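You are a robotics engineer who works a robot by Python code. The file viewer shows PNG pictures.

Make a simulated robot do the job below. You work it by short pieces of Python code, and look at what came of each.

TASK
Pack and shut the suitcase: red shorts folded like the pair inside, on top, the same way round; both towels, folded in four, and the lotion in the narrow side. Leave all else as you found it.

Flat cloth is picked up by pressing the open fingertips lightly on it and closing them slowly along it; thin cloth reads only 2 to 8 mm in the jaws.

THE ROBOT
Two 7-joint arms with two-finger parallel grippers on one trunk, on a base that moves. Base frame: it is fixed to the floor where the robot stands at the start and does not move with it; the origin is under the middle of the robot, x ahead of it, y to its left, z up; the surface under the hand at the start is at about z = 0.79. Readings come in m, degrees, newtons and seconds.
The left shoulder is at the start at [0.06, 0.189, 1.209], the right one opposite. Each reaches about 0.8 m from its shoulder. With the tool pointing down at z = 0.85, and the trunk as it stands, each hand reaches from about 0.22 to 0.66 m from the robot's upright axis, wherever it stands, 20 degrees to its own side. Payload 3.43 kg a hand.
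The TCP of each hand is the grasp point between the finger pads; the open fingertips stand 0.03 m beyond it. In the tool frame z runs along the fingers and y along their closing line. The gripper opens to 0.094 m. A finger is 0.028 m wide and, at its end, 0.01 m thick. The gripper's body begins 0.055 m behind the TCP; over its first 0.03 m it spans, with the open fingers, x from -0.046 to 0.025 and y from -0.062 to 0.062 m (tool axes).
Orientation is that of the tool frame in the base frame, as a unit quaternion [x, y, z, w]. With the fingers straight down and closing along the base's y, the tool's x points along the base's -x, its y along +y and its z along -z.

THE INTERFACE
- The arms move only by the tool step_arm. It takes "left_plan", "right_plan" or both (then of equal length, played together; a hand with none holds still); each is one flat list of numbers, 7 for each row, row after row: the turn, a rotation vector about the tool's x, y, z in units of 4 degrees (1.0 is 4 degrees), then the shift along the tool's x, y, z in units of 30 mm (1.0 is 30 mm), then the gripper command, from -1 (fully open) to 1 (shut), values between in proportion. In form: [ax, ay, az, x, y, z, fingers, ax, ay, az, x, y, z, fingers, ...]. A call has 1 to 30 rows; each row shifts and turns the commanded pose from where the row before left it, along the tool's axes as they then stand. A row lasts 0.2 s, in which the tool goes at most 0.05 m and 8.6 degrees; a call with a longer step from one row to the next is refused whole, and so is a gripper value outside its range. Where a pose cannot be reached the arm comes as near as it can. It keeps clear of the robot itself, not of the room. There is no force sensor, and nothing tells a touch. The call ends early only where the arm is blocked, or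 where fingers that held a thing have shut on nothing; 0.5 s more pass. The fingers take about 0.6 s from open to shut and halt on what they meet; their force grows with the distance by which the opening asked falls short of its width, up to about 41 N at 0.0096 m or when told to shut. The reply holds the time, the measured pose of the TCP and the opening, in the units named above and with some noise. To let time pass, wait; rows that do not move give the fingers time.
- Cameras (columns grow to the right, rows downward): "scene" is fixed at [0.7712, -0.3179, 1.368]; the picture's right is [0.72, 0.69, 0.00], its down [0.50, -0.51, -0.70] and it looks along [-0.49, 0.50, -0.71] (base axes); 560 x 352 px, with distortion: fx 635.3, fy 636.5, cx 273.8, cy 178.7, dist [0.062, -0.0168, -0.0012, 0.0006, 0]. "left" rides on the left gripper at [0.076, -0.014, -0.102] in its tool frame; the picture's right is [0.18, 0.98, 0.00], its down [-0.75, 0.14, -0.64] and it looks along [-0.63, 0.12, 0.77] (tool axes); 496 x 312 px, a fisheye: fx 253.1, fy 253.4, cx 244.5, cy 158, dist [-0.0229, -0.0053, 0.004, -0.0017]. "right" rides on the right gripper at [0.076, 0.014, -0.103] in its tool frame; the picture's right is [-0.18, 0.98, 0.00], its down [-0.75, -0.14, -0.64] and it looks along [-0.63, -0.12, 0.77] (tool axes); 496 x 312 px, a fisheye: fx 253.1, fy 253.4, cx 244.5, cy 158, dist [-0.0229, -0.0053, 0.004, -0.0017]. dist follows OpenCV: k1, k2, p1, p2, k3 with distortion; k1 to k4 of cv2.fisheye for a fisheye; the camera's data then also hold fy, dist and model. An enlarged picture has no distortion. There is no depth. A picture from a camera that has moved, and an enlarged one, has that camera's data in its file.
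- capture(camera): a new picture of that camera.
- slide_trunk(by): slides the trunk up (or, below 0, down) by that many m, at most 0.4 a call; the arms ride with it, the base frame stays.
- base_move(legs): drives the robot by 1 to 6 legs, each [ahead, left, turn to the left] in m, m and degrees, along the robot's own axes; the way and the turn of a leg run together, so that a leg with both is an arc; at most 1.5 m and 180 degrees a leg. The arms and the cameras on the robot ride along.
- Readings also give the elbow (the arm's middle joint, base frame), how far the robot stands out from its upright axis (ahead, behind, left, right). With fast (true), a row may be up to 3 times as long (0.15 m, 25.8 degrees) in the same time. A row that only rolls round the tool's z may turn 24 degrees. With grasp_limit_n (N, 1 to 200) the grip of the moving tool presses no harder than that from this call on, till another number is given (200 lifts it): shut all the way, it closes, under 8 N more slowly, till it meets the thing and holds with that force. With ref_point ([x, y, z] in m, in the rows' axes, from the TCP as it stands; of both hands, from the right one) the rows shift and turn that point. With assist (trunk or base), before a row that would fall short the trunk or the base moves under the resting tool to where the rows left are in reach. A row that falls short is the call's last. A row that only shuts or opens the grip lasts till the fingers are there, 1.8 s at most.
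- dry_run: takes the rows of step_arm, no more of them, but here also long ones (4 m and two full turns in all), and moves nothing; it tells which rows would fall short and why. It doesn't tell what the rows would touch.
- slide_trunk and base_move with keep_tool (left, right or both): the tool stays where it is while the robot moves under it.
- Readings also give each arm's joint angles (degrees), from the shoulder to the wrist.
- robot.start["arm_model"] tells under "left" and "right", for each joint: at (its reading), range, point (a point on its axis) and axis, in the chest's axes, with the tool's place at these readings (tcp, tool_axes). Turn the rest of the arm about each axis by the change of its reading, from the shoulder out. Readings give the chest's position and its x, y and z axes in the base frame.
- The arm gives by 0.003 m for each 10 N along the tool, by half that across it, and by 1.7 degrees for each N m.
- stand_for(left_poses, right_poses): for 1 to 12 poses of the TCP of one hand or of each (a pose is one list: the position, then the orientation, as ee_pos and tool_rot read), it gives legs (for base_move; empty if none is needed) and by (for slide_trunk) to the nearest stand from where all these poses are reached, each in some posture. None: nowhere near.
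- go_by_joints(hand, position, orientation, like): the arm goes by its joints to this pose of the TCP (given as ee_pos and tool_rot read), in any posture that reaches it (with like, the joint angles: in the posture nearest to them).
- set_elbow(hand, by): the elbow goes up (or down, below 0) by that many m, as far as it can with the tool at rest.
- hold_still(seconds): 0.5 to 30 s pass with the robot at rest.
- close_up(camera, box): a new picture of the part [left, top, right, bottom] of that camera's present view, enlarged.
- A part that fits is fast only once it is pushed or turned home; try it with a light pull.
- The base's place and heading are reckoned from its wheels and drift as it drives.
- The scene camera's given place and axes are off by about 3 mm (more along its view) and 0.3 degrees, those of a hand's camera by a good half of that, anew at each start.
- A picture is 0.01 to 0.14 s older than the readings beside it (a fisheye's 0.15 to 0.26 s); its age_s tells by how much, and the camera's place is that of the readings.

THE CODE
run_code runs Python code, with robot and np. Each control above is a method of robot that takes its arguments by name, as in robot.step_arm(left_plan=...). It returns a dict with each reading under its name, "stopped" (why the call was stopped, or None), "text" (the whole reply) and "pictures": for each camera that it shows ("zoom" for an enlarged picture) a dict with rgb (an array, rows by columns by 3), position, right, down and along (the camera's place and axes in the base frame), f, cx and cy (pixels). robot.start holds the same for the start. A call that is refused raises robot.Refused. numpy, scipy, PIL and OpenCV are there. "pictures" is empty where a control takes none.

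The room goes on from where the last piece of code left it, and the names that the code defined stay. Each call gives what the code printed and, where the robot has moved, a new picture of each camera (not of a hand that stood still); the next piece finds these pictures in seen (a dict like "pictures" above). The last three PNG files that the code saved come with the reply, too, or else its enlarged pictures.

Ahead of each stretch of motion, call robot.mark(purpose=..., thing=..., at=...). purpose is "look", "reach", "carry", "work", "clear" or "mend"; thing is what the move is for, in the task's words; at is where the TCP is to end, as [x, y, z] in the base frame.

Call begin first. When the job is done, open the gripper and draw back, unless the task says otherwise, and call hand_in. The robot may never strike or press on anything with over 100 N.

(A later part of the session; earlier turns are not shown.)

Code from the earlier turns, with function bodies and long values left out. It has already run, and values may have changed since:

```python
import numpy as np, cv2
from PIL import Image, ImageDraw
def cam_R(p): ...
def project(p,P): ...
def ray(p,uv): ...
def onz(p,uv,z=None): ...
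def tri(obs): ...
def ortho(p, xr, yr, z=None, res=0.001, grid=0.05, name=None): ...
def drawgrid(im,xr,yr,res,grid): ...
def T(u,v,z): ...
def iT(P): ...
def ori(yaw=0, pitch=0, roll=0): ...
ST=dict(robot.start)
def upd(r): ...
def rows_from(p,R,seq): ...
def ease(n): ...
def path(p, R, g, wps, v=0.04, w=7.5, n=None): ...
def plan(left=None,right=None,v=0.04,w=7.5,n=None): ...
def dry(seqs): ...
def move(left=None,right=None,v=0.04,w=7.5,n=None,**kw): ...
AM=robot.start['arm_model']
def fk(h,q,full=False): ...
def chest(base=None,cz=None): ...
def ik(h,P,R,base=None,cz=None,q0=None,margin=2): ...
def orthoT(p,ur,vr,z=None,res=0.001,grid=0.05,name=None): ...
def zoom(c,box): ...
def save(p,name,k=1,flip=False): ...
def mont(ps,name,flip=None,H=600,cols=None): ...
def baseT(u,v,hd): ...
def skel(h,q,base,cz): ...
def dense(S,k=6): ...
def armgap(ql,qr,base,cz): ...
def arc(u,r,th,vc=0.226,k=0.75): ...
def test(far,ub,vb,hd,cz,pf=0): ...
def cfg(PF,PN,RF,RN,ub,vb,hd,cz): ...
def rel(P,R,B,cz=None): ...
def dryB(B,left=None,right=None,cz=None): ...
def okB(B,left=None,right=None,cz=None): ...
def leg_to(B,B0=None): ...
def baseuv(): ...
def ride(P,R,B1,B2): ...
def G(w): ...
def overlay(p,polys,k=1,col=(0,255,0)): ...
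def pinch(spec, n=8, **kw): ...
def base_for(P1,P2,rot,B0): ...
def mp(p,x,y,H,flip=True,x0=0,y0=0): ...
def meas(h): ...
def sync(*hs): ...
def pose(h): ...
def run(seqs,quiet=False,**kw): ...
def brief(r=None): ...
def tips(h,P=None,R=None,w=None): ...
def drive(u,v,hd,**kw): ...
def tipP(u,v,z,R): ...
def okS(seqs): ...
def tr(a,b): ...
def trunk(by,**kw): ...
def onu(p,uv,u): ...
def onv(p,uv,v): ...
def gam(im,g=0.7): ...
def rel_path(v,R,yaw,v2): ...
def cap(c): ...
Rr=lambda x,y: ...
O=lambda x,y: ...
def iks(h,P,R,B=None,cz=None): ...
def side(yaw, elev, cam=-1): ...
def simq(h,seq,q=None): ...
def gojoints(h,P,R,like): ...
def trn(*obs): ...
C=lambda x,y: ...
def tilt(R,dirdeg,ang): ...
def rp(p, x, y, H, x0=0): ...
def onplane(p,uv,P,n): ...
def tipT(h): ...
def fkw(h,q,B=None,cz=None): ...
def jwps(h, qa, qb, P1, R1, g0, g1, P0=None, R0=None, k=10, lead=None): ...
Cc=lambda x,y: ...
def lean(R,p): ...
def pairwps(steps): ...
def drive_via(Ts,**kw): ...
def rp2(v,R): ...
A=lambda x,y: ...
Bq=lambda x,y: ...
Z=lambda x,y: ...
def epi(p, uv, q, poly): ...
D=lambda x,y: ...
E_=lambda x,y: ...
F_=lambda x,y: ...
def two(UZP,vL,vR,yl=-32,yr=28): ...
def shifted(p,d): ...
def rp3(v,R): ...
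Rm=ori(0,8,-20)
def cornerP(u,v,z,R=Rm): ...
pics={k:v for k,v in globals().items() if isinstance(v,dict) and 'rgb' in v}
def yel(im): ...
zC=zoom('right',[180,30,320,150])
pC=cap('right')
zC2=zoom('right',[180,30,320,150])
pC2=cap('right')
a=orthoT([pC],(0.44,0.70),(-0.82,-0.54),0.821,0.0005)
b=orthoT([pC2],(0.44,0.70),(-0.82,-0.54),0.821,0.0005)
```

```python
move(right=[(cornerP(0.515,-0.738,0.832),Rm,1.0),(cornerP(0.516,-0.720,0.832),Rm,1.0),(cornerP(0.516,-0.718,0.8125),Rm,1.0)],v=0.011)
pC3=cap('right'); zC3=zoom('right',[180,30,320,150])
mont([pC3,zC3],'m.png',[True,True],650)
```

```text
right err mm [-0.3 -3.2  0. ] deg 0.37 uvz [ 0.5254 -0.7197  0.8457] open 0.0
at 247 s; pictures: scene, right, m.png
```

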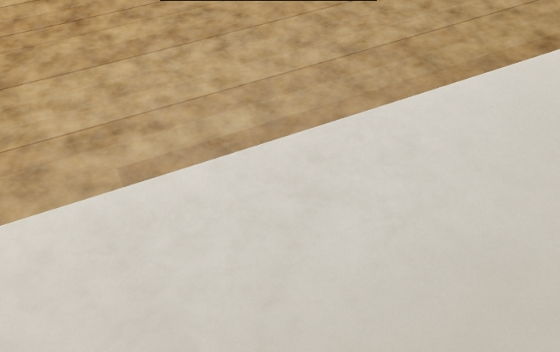

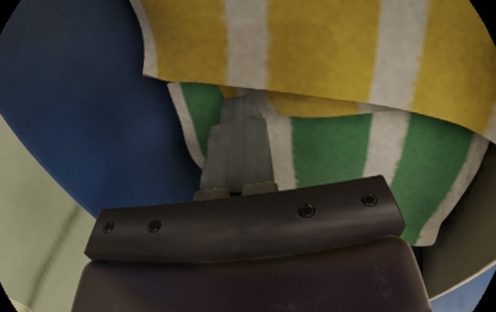

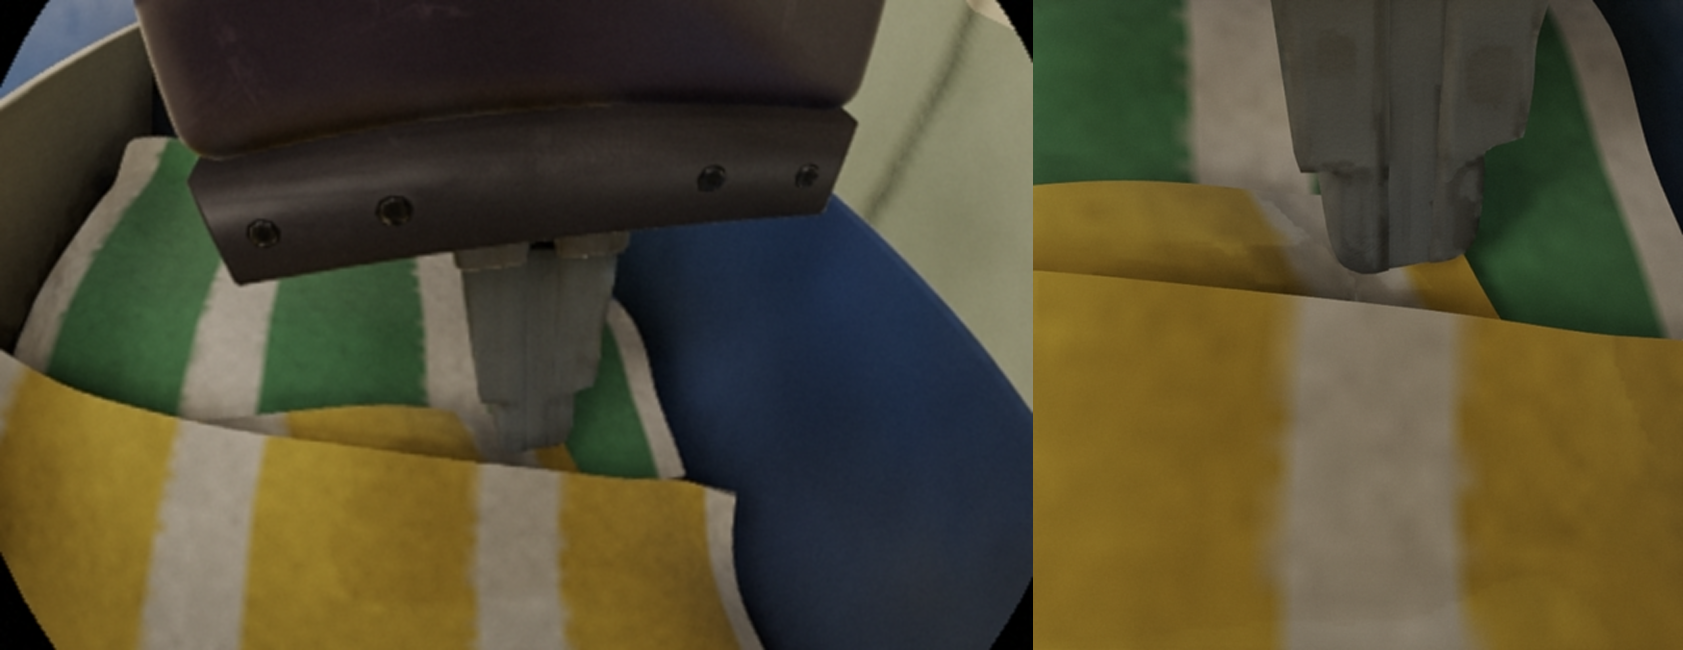

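```python
move(right=[(cornerP(0.516,-0.718,0.8105),Rm,1.0),(cornerP(0.515,-0.734,0.8105),Rm,1.0)],v=0.005)
zC4=zoom('right',[180,30,320,150]); pC4=cap('right')
mont([pC4,zC4],'m.png',[True,True],650)
a=orthoT([pC3],(0.44,0.70),(-0.82,-0.54),0.818,0.0005); b=orthoT([pC4],(0.44,0.70),(-0.82,-0.54),0.818,0.0005)
mont([a,b],'o.png',None,700)
```

```text
right err mm [-0.1 -3.3  0.9] deg 0.29 uvz [ 0.5246 -0.7359  0.8446] open 0.0
at 249 s; pictures: scene, right, m.png, o.png
```

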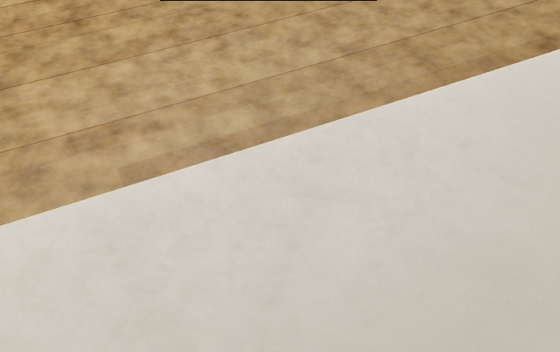

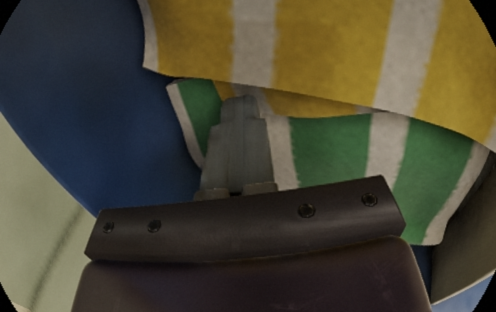

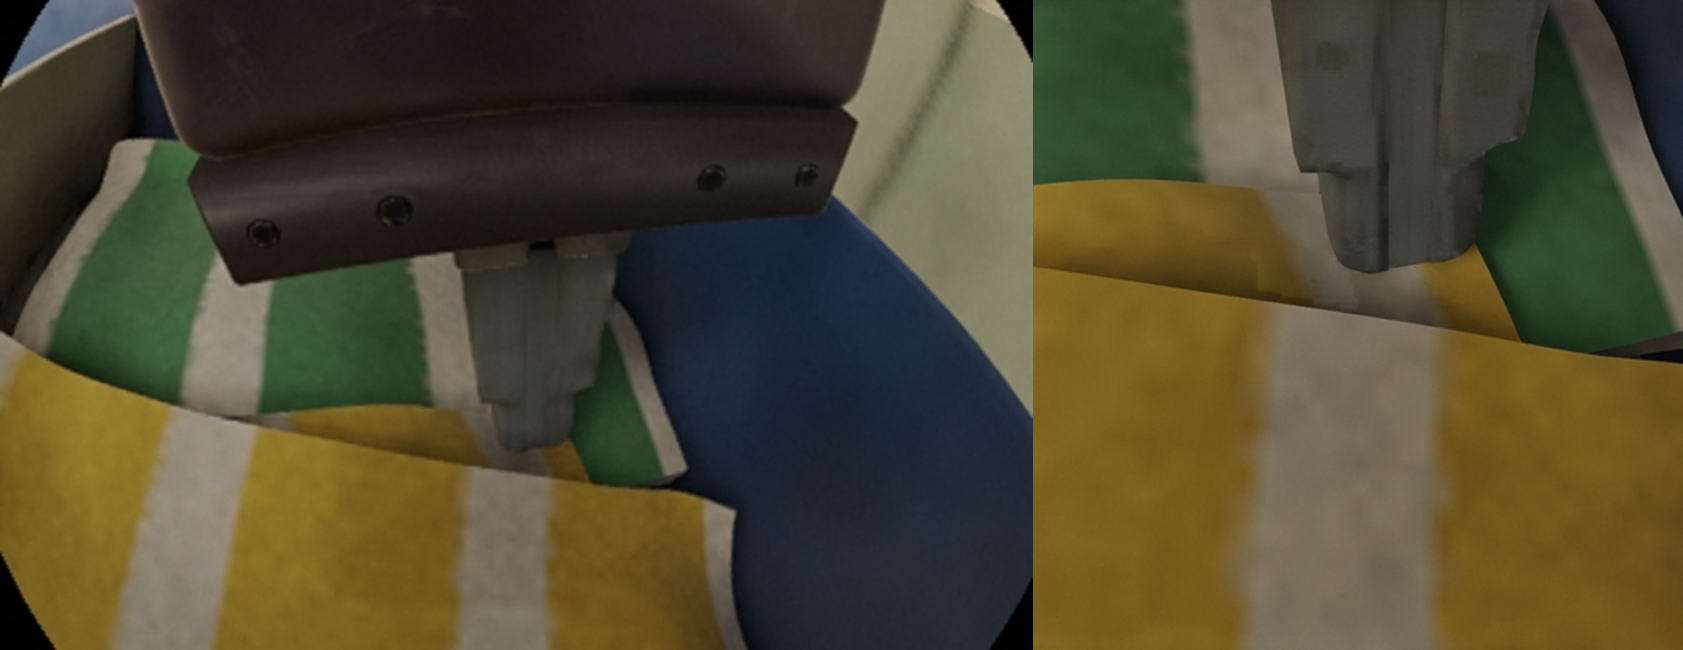

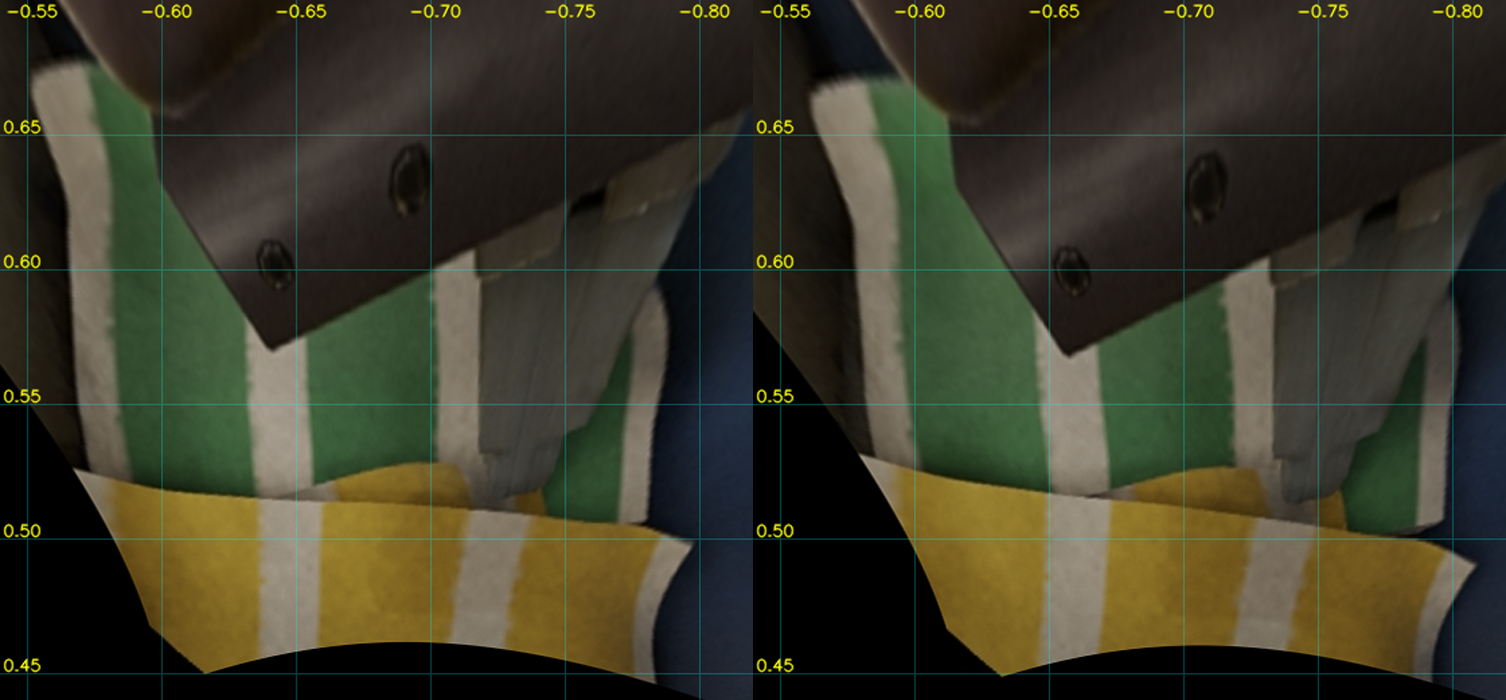

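```python
Pr=T(0.40,-0.70,1.06)
robot.mark(purpose='clear',thing='yellow towel',at=[float(x) for x in Pr])
sq=plan(right=[(cornerP(0.517,-0.731,0.85),Rm,1.0),(T(0.47,-0.71,0.97),ori(0,9,-12),1.0),(Pr,ori(0,12),1.0)],v=0.04)
print(okS(sq)); run(sq); brief()
print(ST['stands out'],ST['trunk travel left (down, up)'],ST['chest position'],ST['robot x, y, heading'])
z1=zoom('right',[190,20,370,220]); pl=cap('left')
z2=zoom('left',[415,195,475,255])
mont([z1,z2],'m.png',[True,True],800)
```

```text
OK
right err mm [-0.8 -3.3  0.1] deg 0.27 uvz [ 0.3992 -0.7033  1.0601] open 0.0
left uvz [ 0.3995 -0.4212  1.0803] open 0.0923 J [-15.9, 10.2, 48.8, 112.3, -1.6, 8.7, 20.9]
right uvz [ 0.3992 -0.7033  1.0601] open 0.0 J [-6.3, 35.4, 18.9, 136.4, 2.0, -22.6, 0.8]
t 251.3 base [0.0839, -0.5217, np.float64(-3.55)] chest z 1.3393 stopped None
[0.37, 0.25, 0.27, 0.26] [-0.908, 0.082] [-0.1061, -0.5162, 1.3393] [-0.1073, -0.5174, -24.4]
at 251 s; pictures: scene, right, m.png
```

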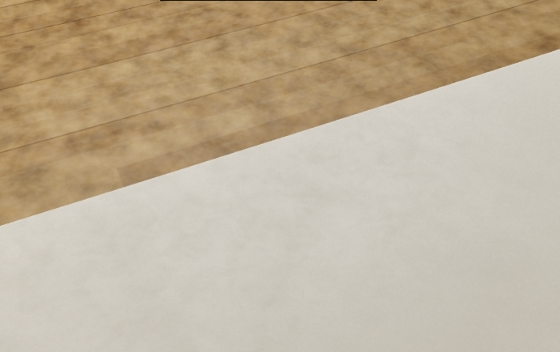

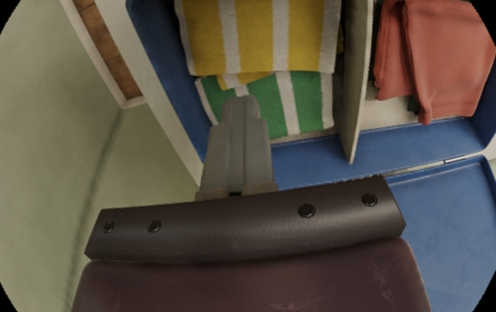

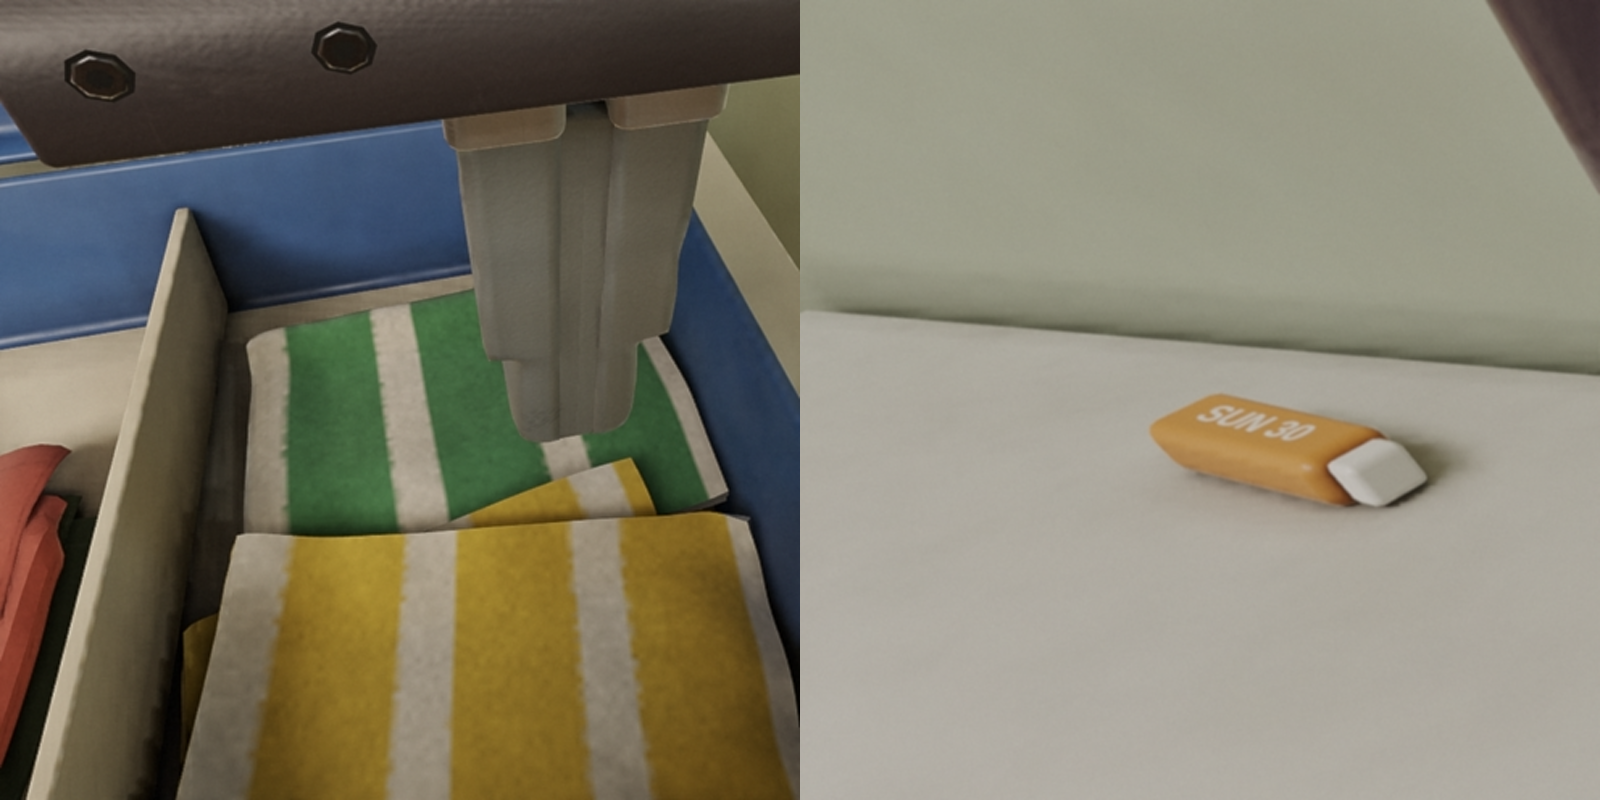

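```python
zL0=z2
for nm,xy,z in [('top far-left',(1222,394),0.827),('top near-left',(1152,425),0.82),('cap top far',(1385,437),0.822),('cap bottom near',(1382,506),0.795),('body bottom near cap',(1345,504),0.792),('label',(1255,422),0.828)]:
    print(nm,iT(onz(z2,mp(z2,*xy,800,True,800),z)).round(3))
S=[(k,v) for k,v in pics.items() if abs(np.array(v['position'])-np.array([0.7712,-0.3179,1.368])).max()<0.01]
print([k for k,v in S])
ims=[]
for k,v in S+[('start',robot.start['pictures']['scene'])]:
    im=cv2.resize(np.ascontiguousarray(v['rgb']),(460,290)); cv2.putText(im,k,(3,16),0,0.6,(255,0,0),2); ims.append(im)
mont(ims[:16],'m.png',None,290,4)
```

```text
top far-left [0.847 0.48  0.827]
top near-left [0.819 0.506 0.82 ]
cap top far [0.829 0.356 0.822]
cap bottom near [0.8   0.355 0.795]
body bottom near cap [0.802 0.384 0.792]
label [0.821 0.43  0.828]
['zc', 'zz', 'zz2', 'sc']
at 251 s; pictures: m.png
```

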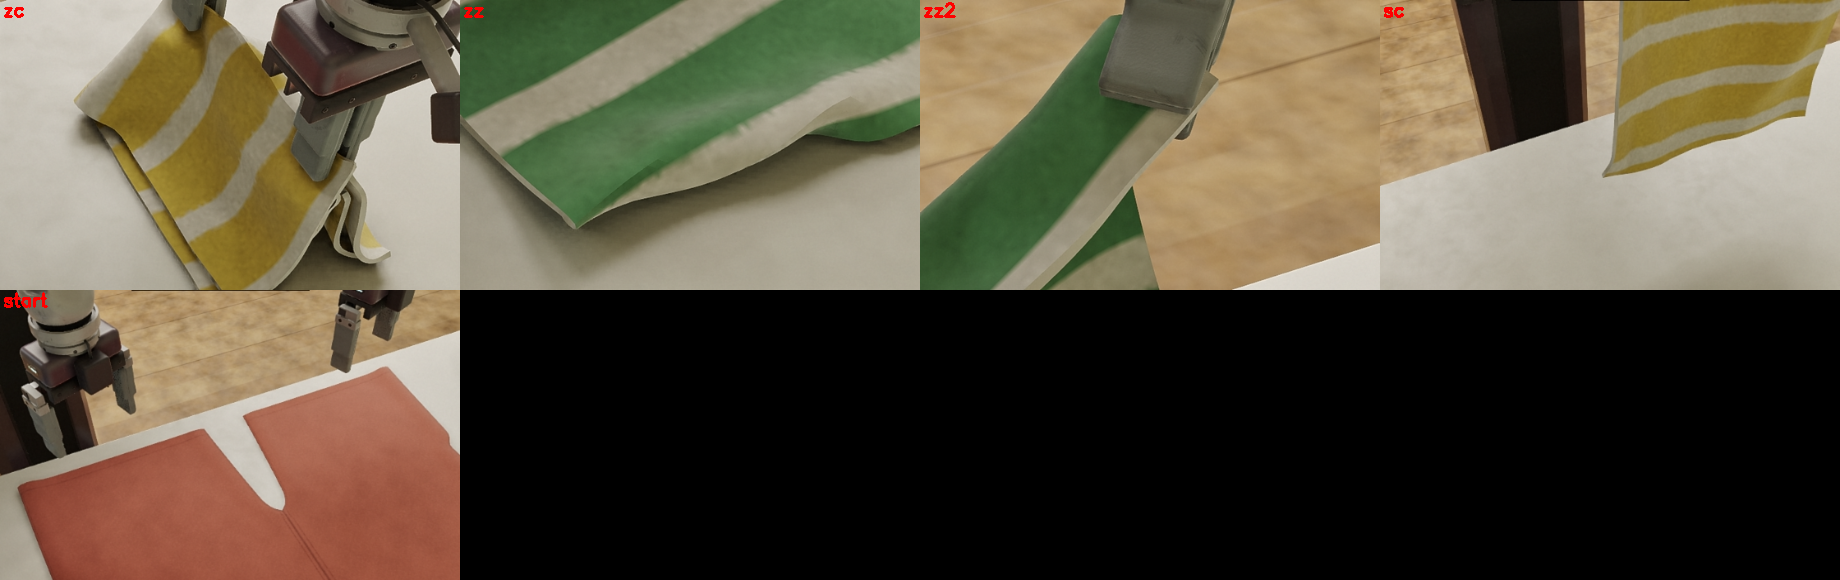

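```python
print('wall',[iT(onz(z2,mp(z2,*xy,800,True,800),0.79)).round(3) for xy in [(805,311),(1200,343),(1595,376)]])
pics={k:v for k,v in globals().items() if isinstance(v,dict) and 'rgb' in v}
X=T(0.78,-0.50,1.30); L=[]
for k,v in pics.items():
    d=X-np.array(v['position']); 
    if d@np.array(v['along'])/np.linalg.norm(d)<0.2: continue
    uv=project(v,X); h,w=v['rgb'].shape[:2]
    if 0<uv[0]<w and 0<uv[1]<h: L.append(k)
print(L)
ims=[]
for k in L:
    v=pics[k]; im=overlay(v,[X],k=1); im=cv2.resize(np.ascontiguousarray(im[::-1,::-1]),(470,330)); cv2.putText(im,k,(3,16),0,0.6,(255,255,0),2); ims.append(im)
mont(ims[:16],'m.png',None,330,4)
```

```text
wall [array([0.95 , 0.978, 0.79 ]), array([0.958, 0.653, 0.79 ]), array([0.965, 0.35 , 0.79 ])]
[]
Traceback (most recent call last):
  File "code137", line 13, in <module>
    mont(ims[:16],'m.png',None,330,4)
    ~~~~^^^^^^^^^^^^^^^^^^^^^^^^^^^^^
  File "code9", line 11, in mont
    cols=cols or len(ims); rows=[np.hstack(ims[i:i+cols]) for i in range(0,len(ims),cols)]; W=max(r.shape[1] for r in rows)
                                                                                              ~~~^^^^^^^^^^^^^^^^^^^^^^^^^^
ValueError: max() iterable argument is empty
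at 251 s; pictures: none, as the robot has not moved
```

```python
import os,glob
print(os.getcwd(), sorted(glob.glob('*.png'),key=os.path.getmtime))
def walk(o,name,depth=0):
    if isinstance(o,dict) and 'rgb' in o: yield name,o
    elif depth<3 and isinstance(o,dict):
        for k,v in list(o.items()): yield from walk(v,f'{name}[{k!r}]',depth+1)
    elif depth<3 and isinstance(o,(list,tuple)) and len(o)<60:
        for k,v in enumerate(o): yield from walk(v,f'{name}[{k}]',depth+1)
allp={}
for k,v in list(globals().items()):
    if k in('allp','pics','__builtins__'): continue
    for n,p in walk(v,k): allp[n]=p
for n,p in walk(robot.start,'start'): allp[n]=p
L=[]
for k,v in allp.items():
    d=X-np.array(v['position']); 
    if d@np.array(v['along'])/np.linalg.norm(d)<0.2: continue
    uv=project(v,X); h,w=v['rgb'].shape[:2]
    if 0<uv[0]<w and 0<uv[1]<h: L.append(k)
print(len(allp),L)
```

```text
/workdir/runs/start0 ['scene_big.png', 'left_big.png', 'right_big.png', 'o_scene.png', 'o_left.png', 'o_right.png', 'z1.png', 'r.png', 'l.png', 'o2.png', 'z2.png', 'm3.png', 'c.png', 'zg.png', 'o1.png', 'm1.png', 'm2.png', 'o.png', 'm.png']
150 []
at 251 s; pictures: none, as the robot has not moved
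```

```python
Rg=ori(-95)
for b,cz in [((0.15,0.28,-35),1.25),((0.15,0.28,-35),1.29),((0.17,0.28,-35),1.29),((0.17,0.28,-35),1.339),((0.19,0.30,-40),1.339),((0.15,0.22,-30),1.25)]:
    B=baseT(*b)
    p0,R0=ride(*pose('left'),ST['robot x, y, heading'],B); p0[2]+=cz-ST['chest position'][2]
    s=path(p0,R0,-1,[(T(0.80,0.43,0.95),Rg,-1),(T(0.835,0.43,0.89),Rg,-1),(T(0.835,0.43,0.822),Rg,-1)],v=0.045,w=8)
    print(b,cz,len(s),okB(B,left=[(P,R) for P,R,g in s],cz=cz), iks('left',T(0.835,0.43,0.822),Rg,B,cz)[:2])
print(AM['left']['range'],AM['right']['range']); print(AM['left']['point'],AM['left']['tcp'])
```

```text
(0.15, 0.28, -35) 1.25 14 OK [[38.0, 94.0, 1.0, 40.0, -0.0, 45.0, -98.0]]
(0.15, 0.28, -35) 1.29 14 OK [[38.0, 111.0, -8.0, 25.0, -0.0, 52.0, -98.0]]
(0.17, 0.28, -35) 1.29 14 OK [[38.0, 98.0, 2.0, 40.0, -0.0, 41.0, -98.0]]
(0.17, 0.28, -35) 1.339 14 OK []
(0.19, 0.3, -40) 1.339 14 OK [[43.0, 102.0, 3.0, 40.0, -0.0, 34.0, -98.0]]
(0.15, 0.22, -30) 1.25 14 OK [[38.0, 106.0, -12.0, 33.0, -0.0, 53.0, -103.0]]
[[-129.0, 129.0], [-18.0, 155.0], [-26.0, 95.0], [2.0, 147.0], [-164.0, 164.0], [-115.0, 55.0], [-172.0, 172.0]] [[-129.0, 129.0], [-18.0, 155.0], [-26.0, 95.0], [2.0, 147.0], [-164.0, 164.0], [-115.0, 55.0], [-172.0, 172.0]]
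[[0.058, 0.1882, -0.0994], [0.0578, 0.1882, 0.0006], [0.1634, 0.207, 0.1176], [0.319, 0.2347, 0.1554], [0.391, 0.2476, 0.0975], [0.481, 0.2637, -0.062], [0.4814, 0.2637, -0.132]] [0.482, 0.2636, -0.267]
at 251 s; pictures: scene
```

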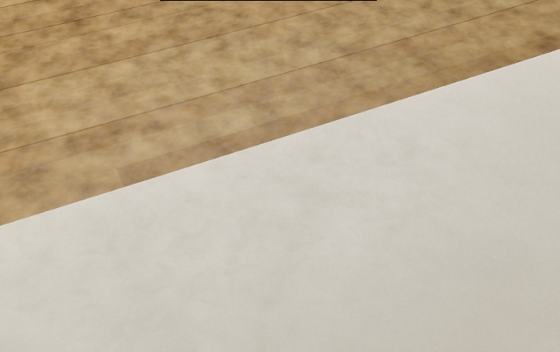

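```python
s0=robot.start['pictures']['scene']
mont([gam(s0['rgb'][:250,:250]),gam(pics['sc']['rgb'][:250,50:300])],'m.png',None,750)
for uv in [(118,185),(106,130)]:
    d=ray(s0,uv)[0]; o=np.array(s0['position'])
    print([ (o+d*((y-o[1])/d[1])).round(3) for y in (0.06,0.075,0.1)])
```

```text
[array([0.015, 0.06 , 0.538]), array([-0.015,  0.075,  0.505]), array([-0.065,  0.1  ,  0.45 ])]
[array([0.022, 0.06 , 0.674]), array([-0.008,  0.075,  0.646]), array([-0.057,  0.1  ,  0.6  ])]
at 251 s; pictures: m.png
```

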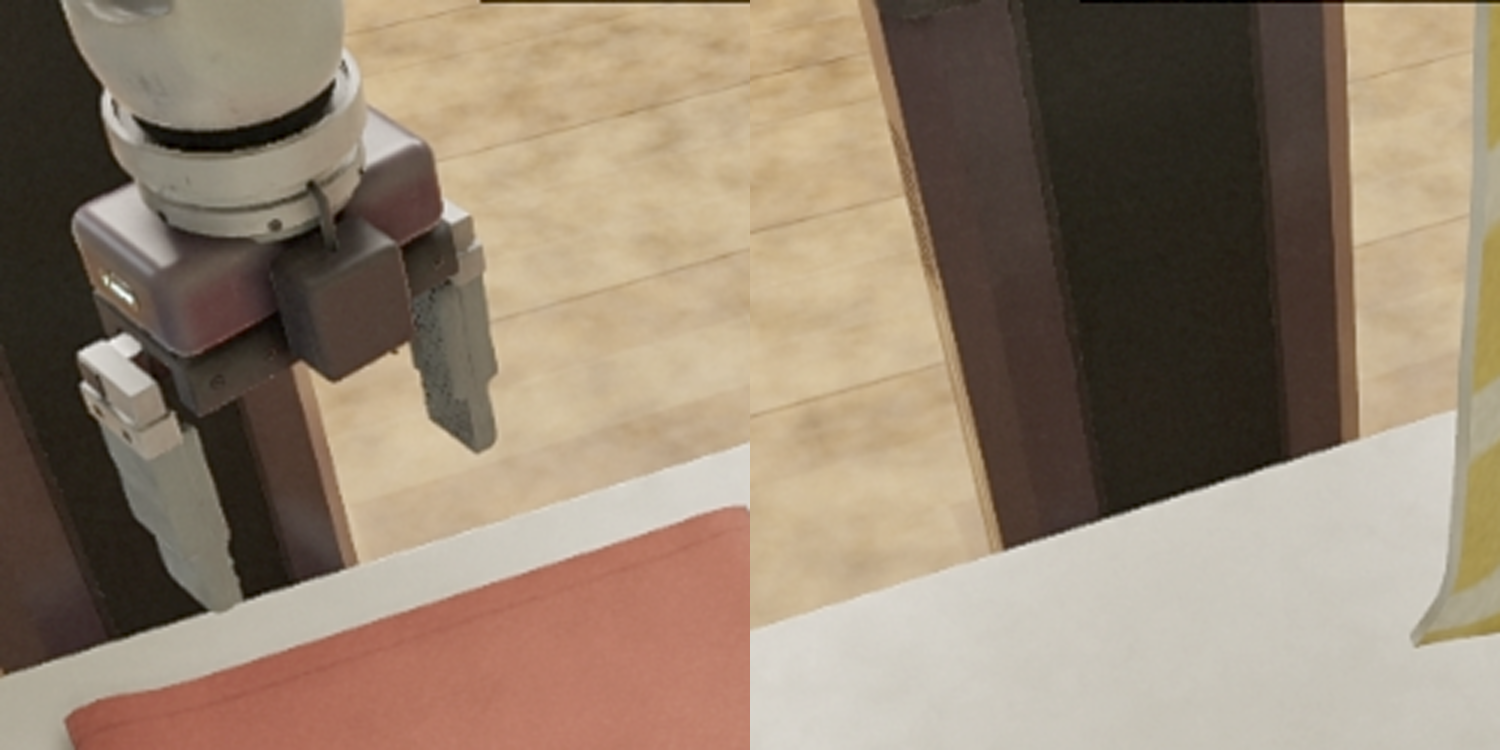

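```python
robot.mark(purpose='reach',thing='lotion',at=[float(x) for x in T(0.84,0.43,0.822)])
drive(0.18,0.29,-40); brief()
pl=cap('left'); pr=cap('right')
mont([overlay(pl,[T(0.835,0.43,0.825)],k=2),pr],'m.png',[True,True],590)
```

```text
leg [ -0.215   0.803 -36.447] now [0.178, 0.2949, np.float64(-39.45)] dt 4.6 stopped None
left uvz [0.494  0.1858 1.0801] open 0.0923 J [-15.8, 10.3, 48.8, 112.2, -1.6, 8.7, 20.8]
right uvz [ 0.3276 -0.0426  1.0593] open 0.0 J [-6.2, 35.5, 18.9, 136.4, 1.9, -22.6, 0.7]
t 255.9 base [0.178, 0.2949, np.float64(-39.45)] chest z 1.3393 stopped None
at 256 s; pictures: scene, right, left, m.png
```

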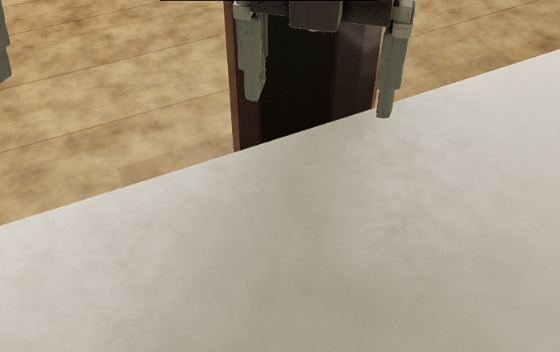

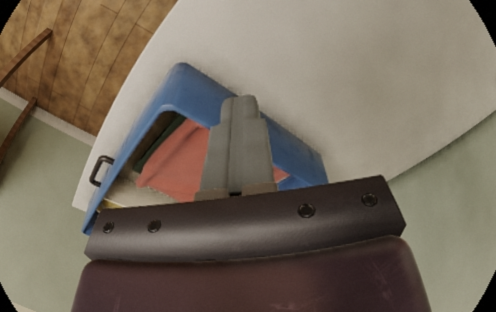

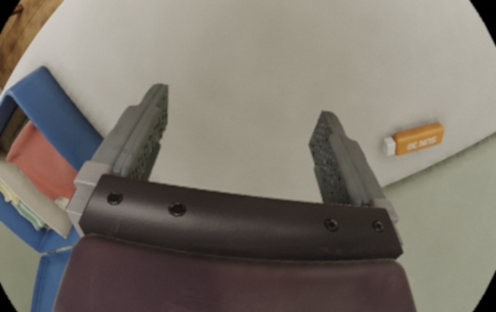

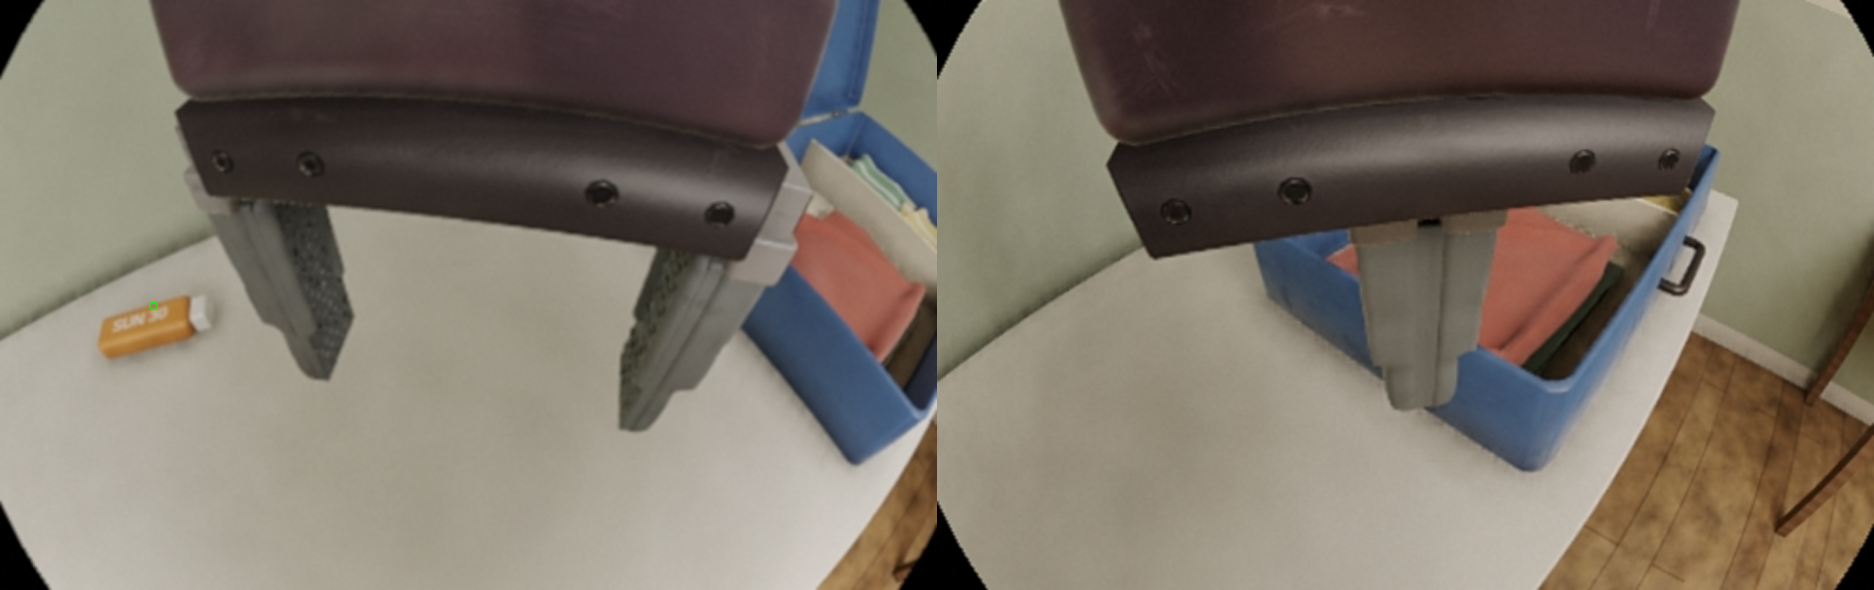

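```python
for xy in [(1782,533),(1812,403),(1700,335),(1874,425)]:
    print(xy,iT(onz(pr,mp(pr,*xy,590,True,937),0.0)).round(3))
print('table corner',iT(onz(pr,mp(pr,1737,200,590,True,937),0.79)).round(3))
zL1=zoom('left',[370,100,460,180]); pr_leg=pr
zr=zoom('right',[0,0,160,230])
o=orthoT([zL1],(0.72,0.92),(0.31,0.55),0.826,0.0004,0.02)
mont([zL1,zr,o],'m.png',[True,True,False],620)
```

```text
(1782, 533) [-0.286 -0.881  0.   ]
(1812, 403) [-0.283 -1.476  0.   ]
(1700, 335) [ 0.266 -1.515  0.   ]
(1874, 425) [-0.627 -1.556  0.   ]
table corner [ 0.292 -0.91   0.79 ]
at 256 s; pictures: m.png
```

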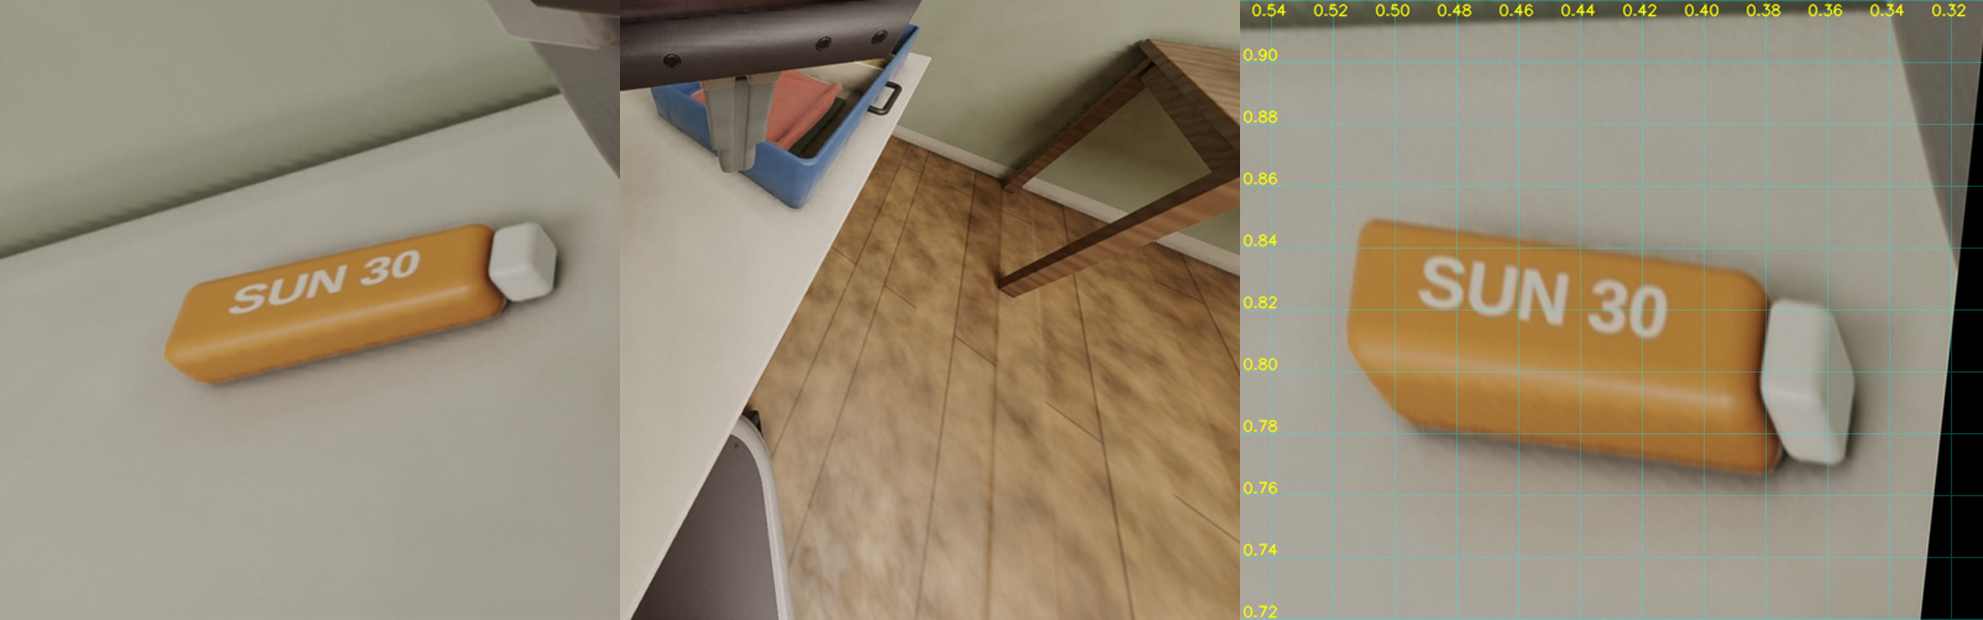

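```python
Rg=ori(-98)
sq=plan(left=[(T(0.76,0.40,0.96),ori(-88),-1),(T(0.822,0.44,0.895),Rg,-1)],v=0.045,w=8)
full={'left':sq['left']+[(T(0.822,0.44,0.86),Rg,-1),(T(0.822,0.44,0.823),Rg,-1)]}
print(len(sq['left']),okS(full))
if okS(full)=='OK':
    robot.mark(purpose='reach',thing='lotion',at=[float(x) for x in T(0.822,0.44,0.823)])
    run(sq); brief()
    pL2=cap('left'); zL2=zoom('left',[130,0,370,200])
    mont([pL2,zL2],'m.png',[True,True],640)
```

```text
12 OK
left err mm [ 0.6  1.1 -0.3] deg 0.34 uvz [0.8226 0.4411 0.8947] open 0.0923
left uvz [0.8226 0.4411 0.8947] open 0.0923 J [44.7, 75.6, 24.0, 48.5, 0.3, 32.1, -103.6]
right uvz [ 0.3278 -0.0407  1.0599] open 0.0 J [-6.1, 33.9, 18.8, 137.0, 1.9, -21.7, 0.7]
t 258.8 base [0.178, 0.2947, np.float64(-39.45)] chest z 1.3332 stopped None
at 259 s; pictures: scene, left, m.png
```

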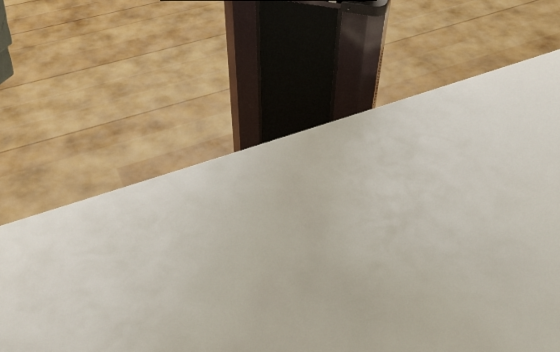

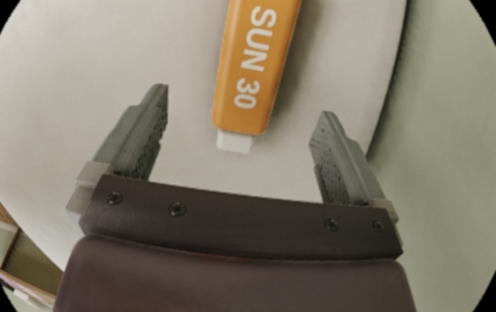

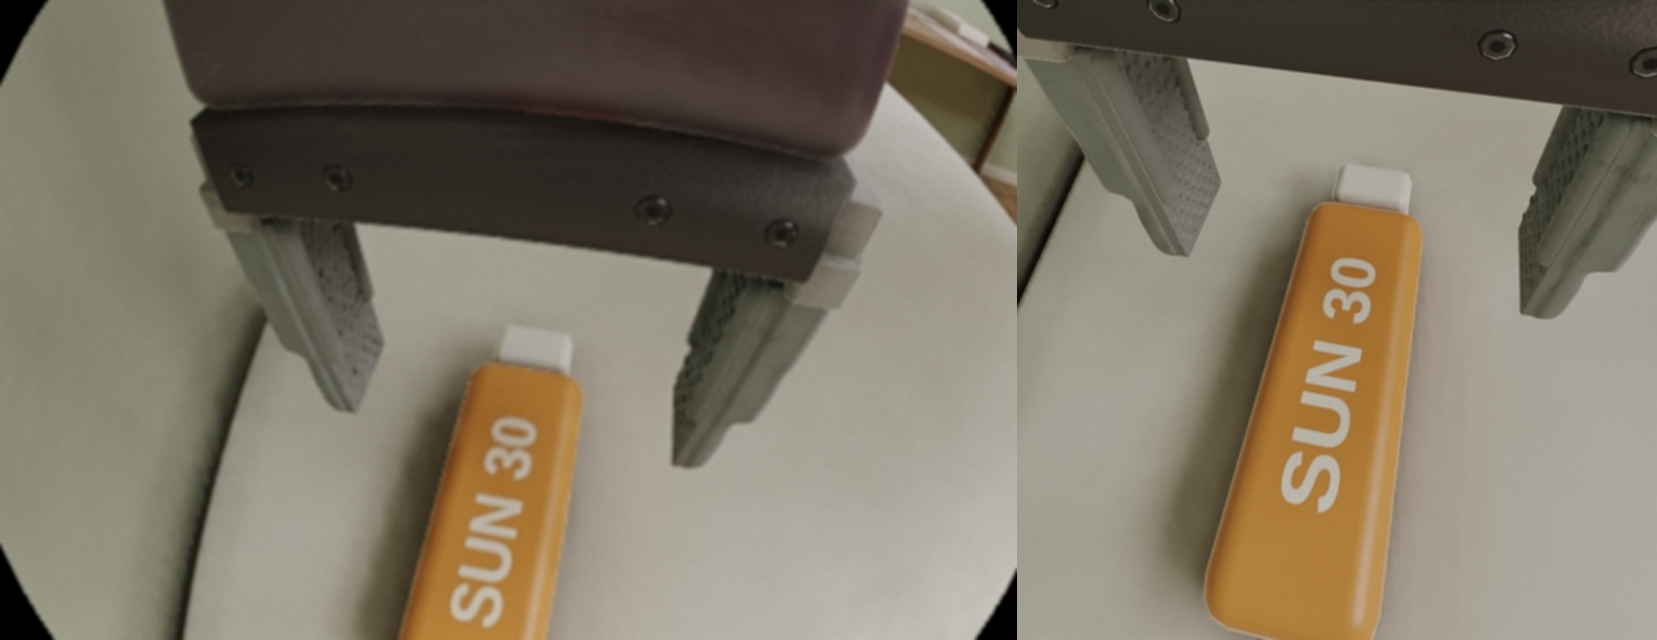

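```python
pts=[]
for a,b in [((405,263),(1353,273)),((336,281),(1336,361)),((252,301),(1311,485))]:
    X_,e=trn((zL1,mp(zL1,*a,620)),(zL2,mp(zL2,*b,640,True,1017))); print(X_,e); pts.append(X_)
zt=np.mean([p[2] for p in pts])
o=orthoT([zL2],(0.76,0.89),(0.32,0.54),zt-0.006,0.0002,0.02)
Image.fromarray(o).save('o.png')
for xy in [(1206,590),(1310,212),(1423,235),(1379,615)]:
    print(iT(onz(zL2,mp(zL2,*xy,640,True,1017),zt-0.008)).round(4))
```

```text
[0.8262 0.4241 0.8177] [0.0026, 0.0026]
[0.8309 0.4563 0.8155] [0.003, 0.003]
[0.8361 0.493  0.8151] [0.003, 0.003]
[0.8618 0.5206 0.8081]
[0.8448 0.3929 0.8081]
[0.7957 0.4025 0.8081]
[0.8132 0.5239 0.8081]
at 259 s; pictures: o.png
```

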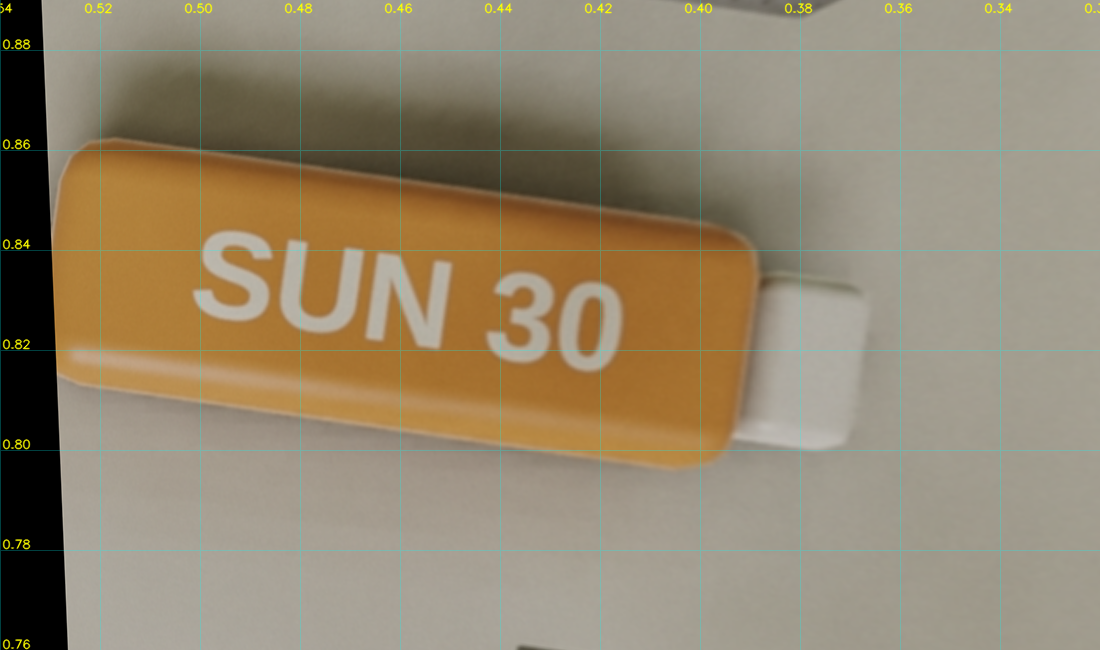

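```python
Rg=ori(-98.3); Pg=T(0.8272,0.454,0.8235)
robot.mark(purpose='reach',thing='lotion',at=[float(x) for x in Pg])
sq=plan(left=[(T(0.8268,0.453,0.865),Rg,G(0.078)),(Pg,Rg,G(0.072))],v=0.018)
print(okS(sq)); run(sq)
run({'left':[(Pg,Rg,1.0)]},grasp_limit_n=22)
brief()
pL3=cap('left')
mont([pL3],'m.png',[True],600)
```

```text
OK
left err mm [ 0.8  0.9 -0.2] deg 0.18 uvz [0.828  0.4549 0.8233] open 0.0733
left err mm [ 1.   1.1 -0.2] deg 0.18 uvz [0.8282 0.4551 0.8233] open 0.0534
left uvz [0.8282 0.4551 0.8233] open 0.0534 J [46.3, 97.0, 14.0, 32.1, 0.3, 36.8, -105.2]
right uvz [ 0.3281 -0.0407  1.0599] open 0.0 J [-6.1, 34.0, 18.8, 137.0, 1.9, -21.7, 0.7]
t 261.8 base [0.178, 0.2947, np.float64(-39.45)] chest z 1.3333 stopped None
at 262 s; pictures: scene, left, m.png
```

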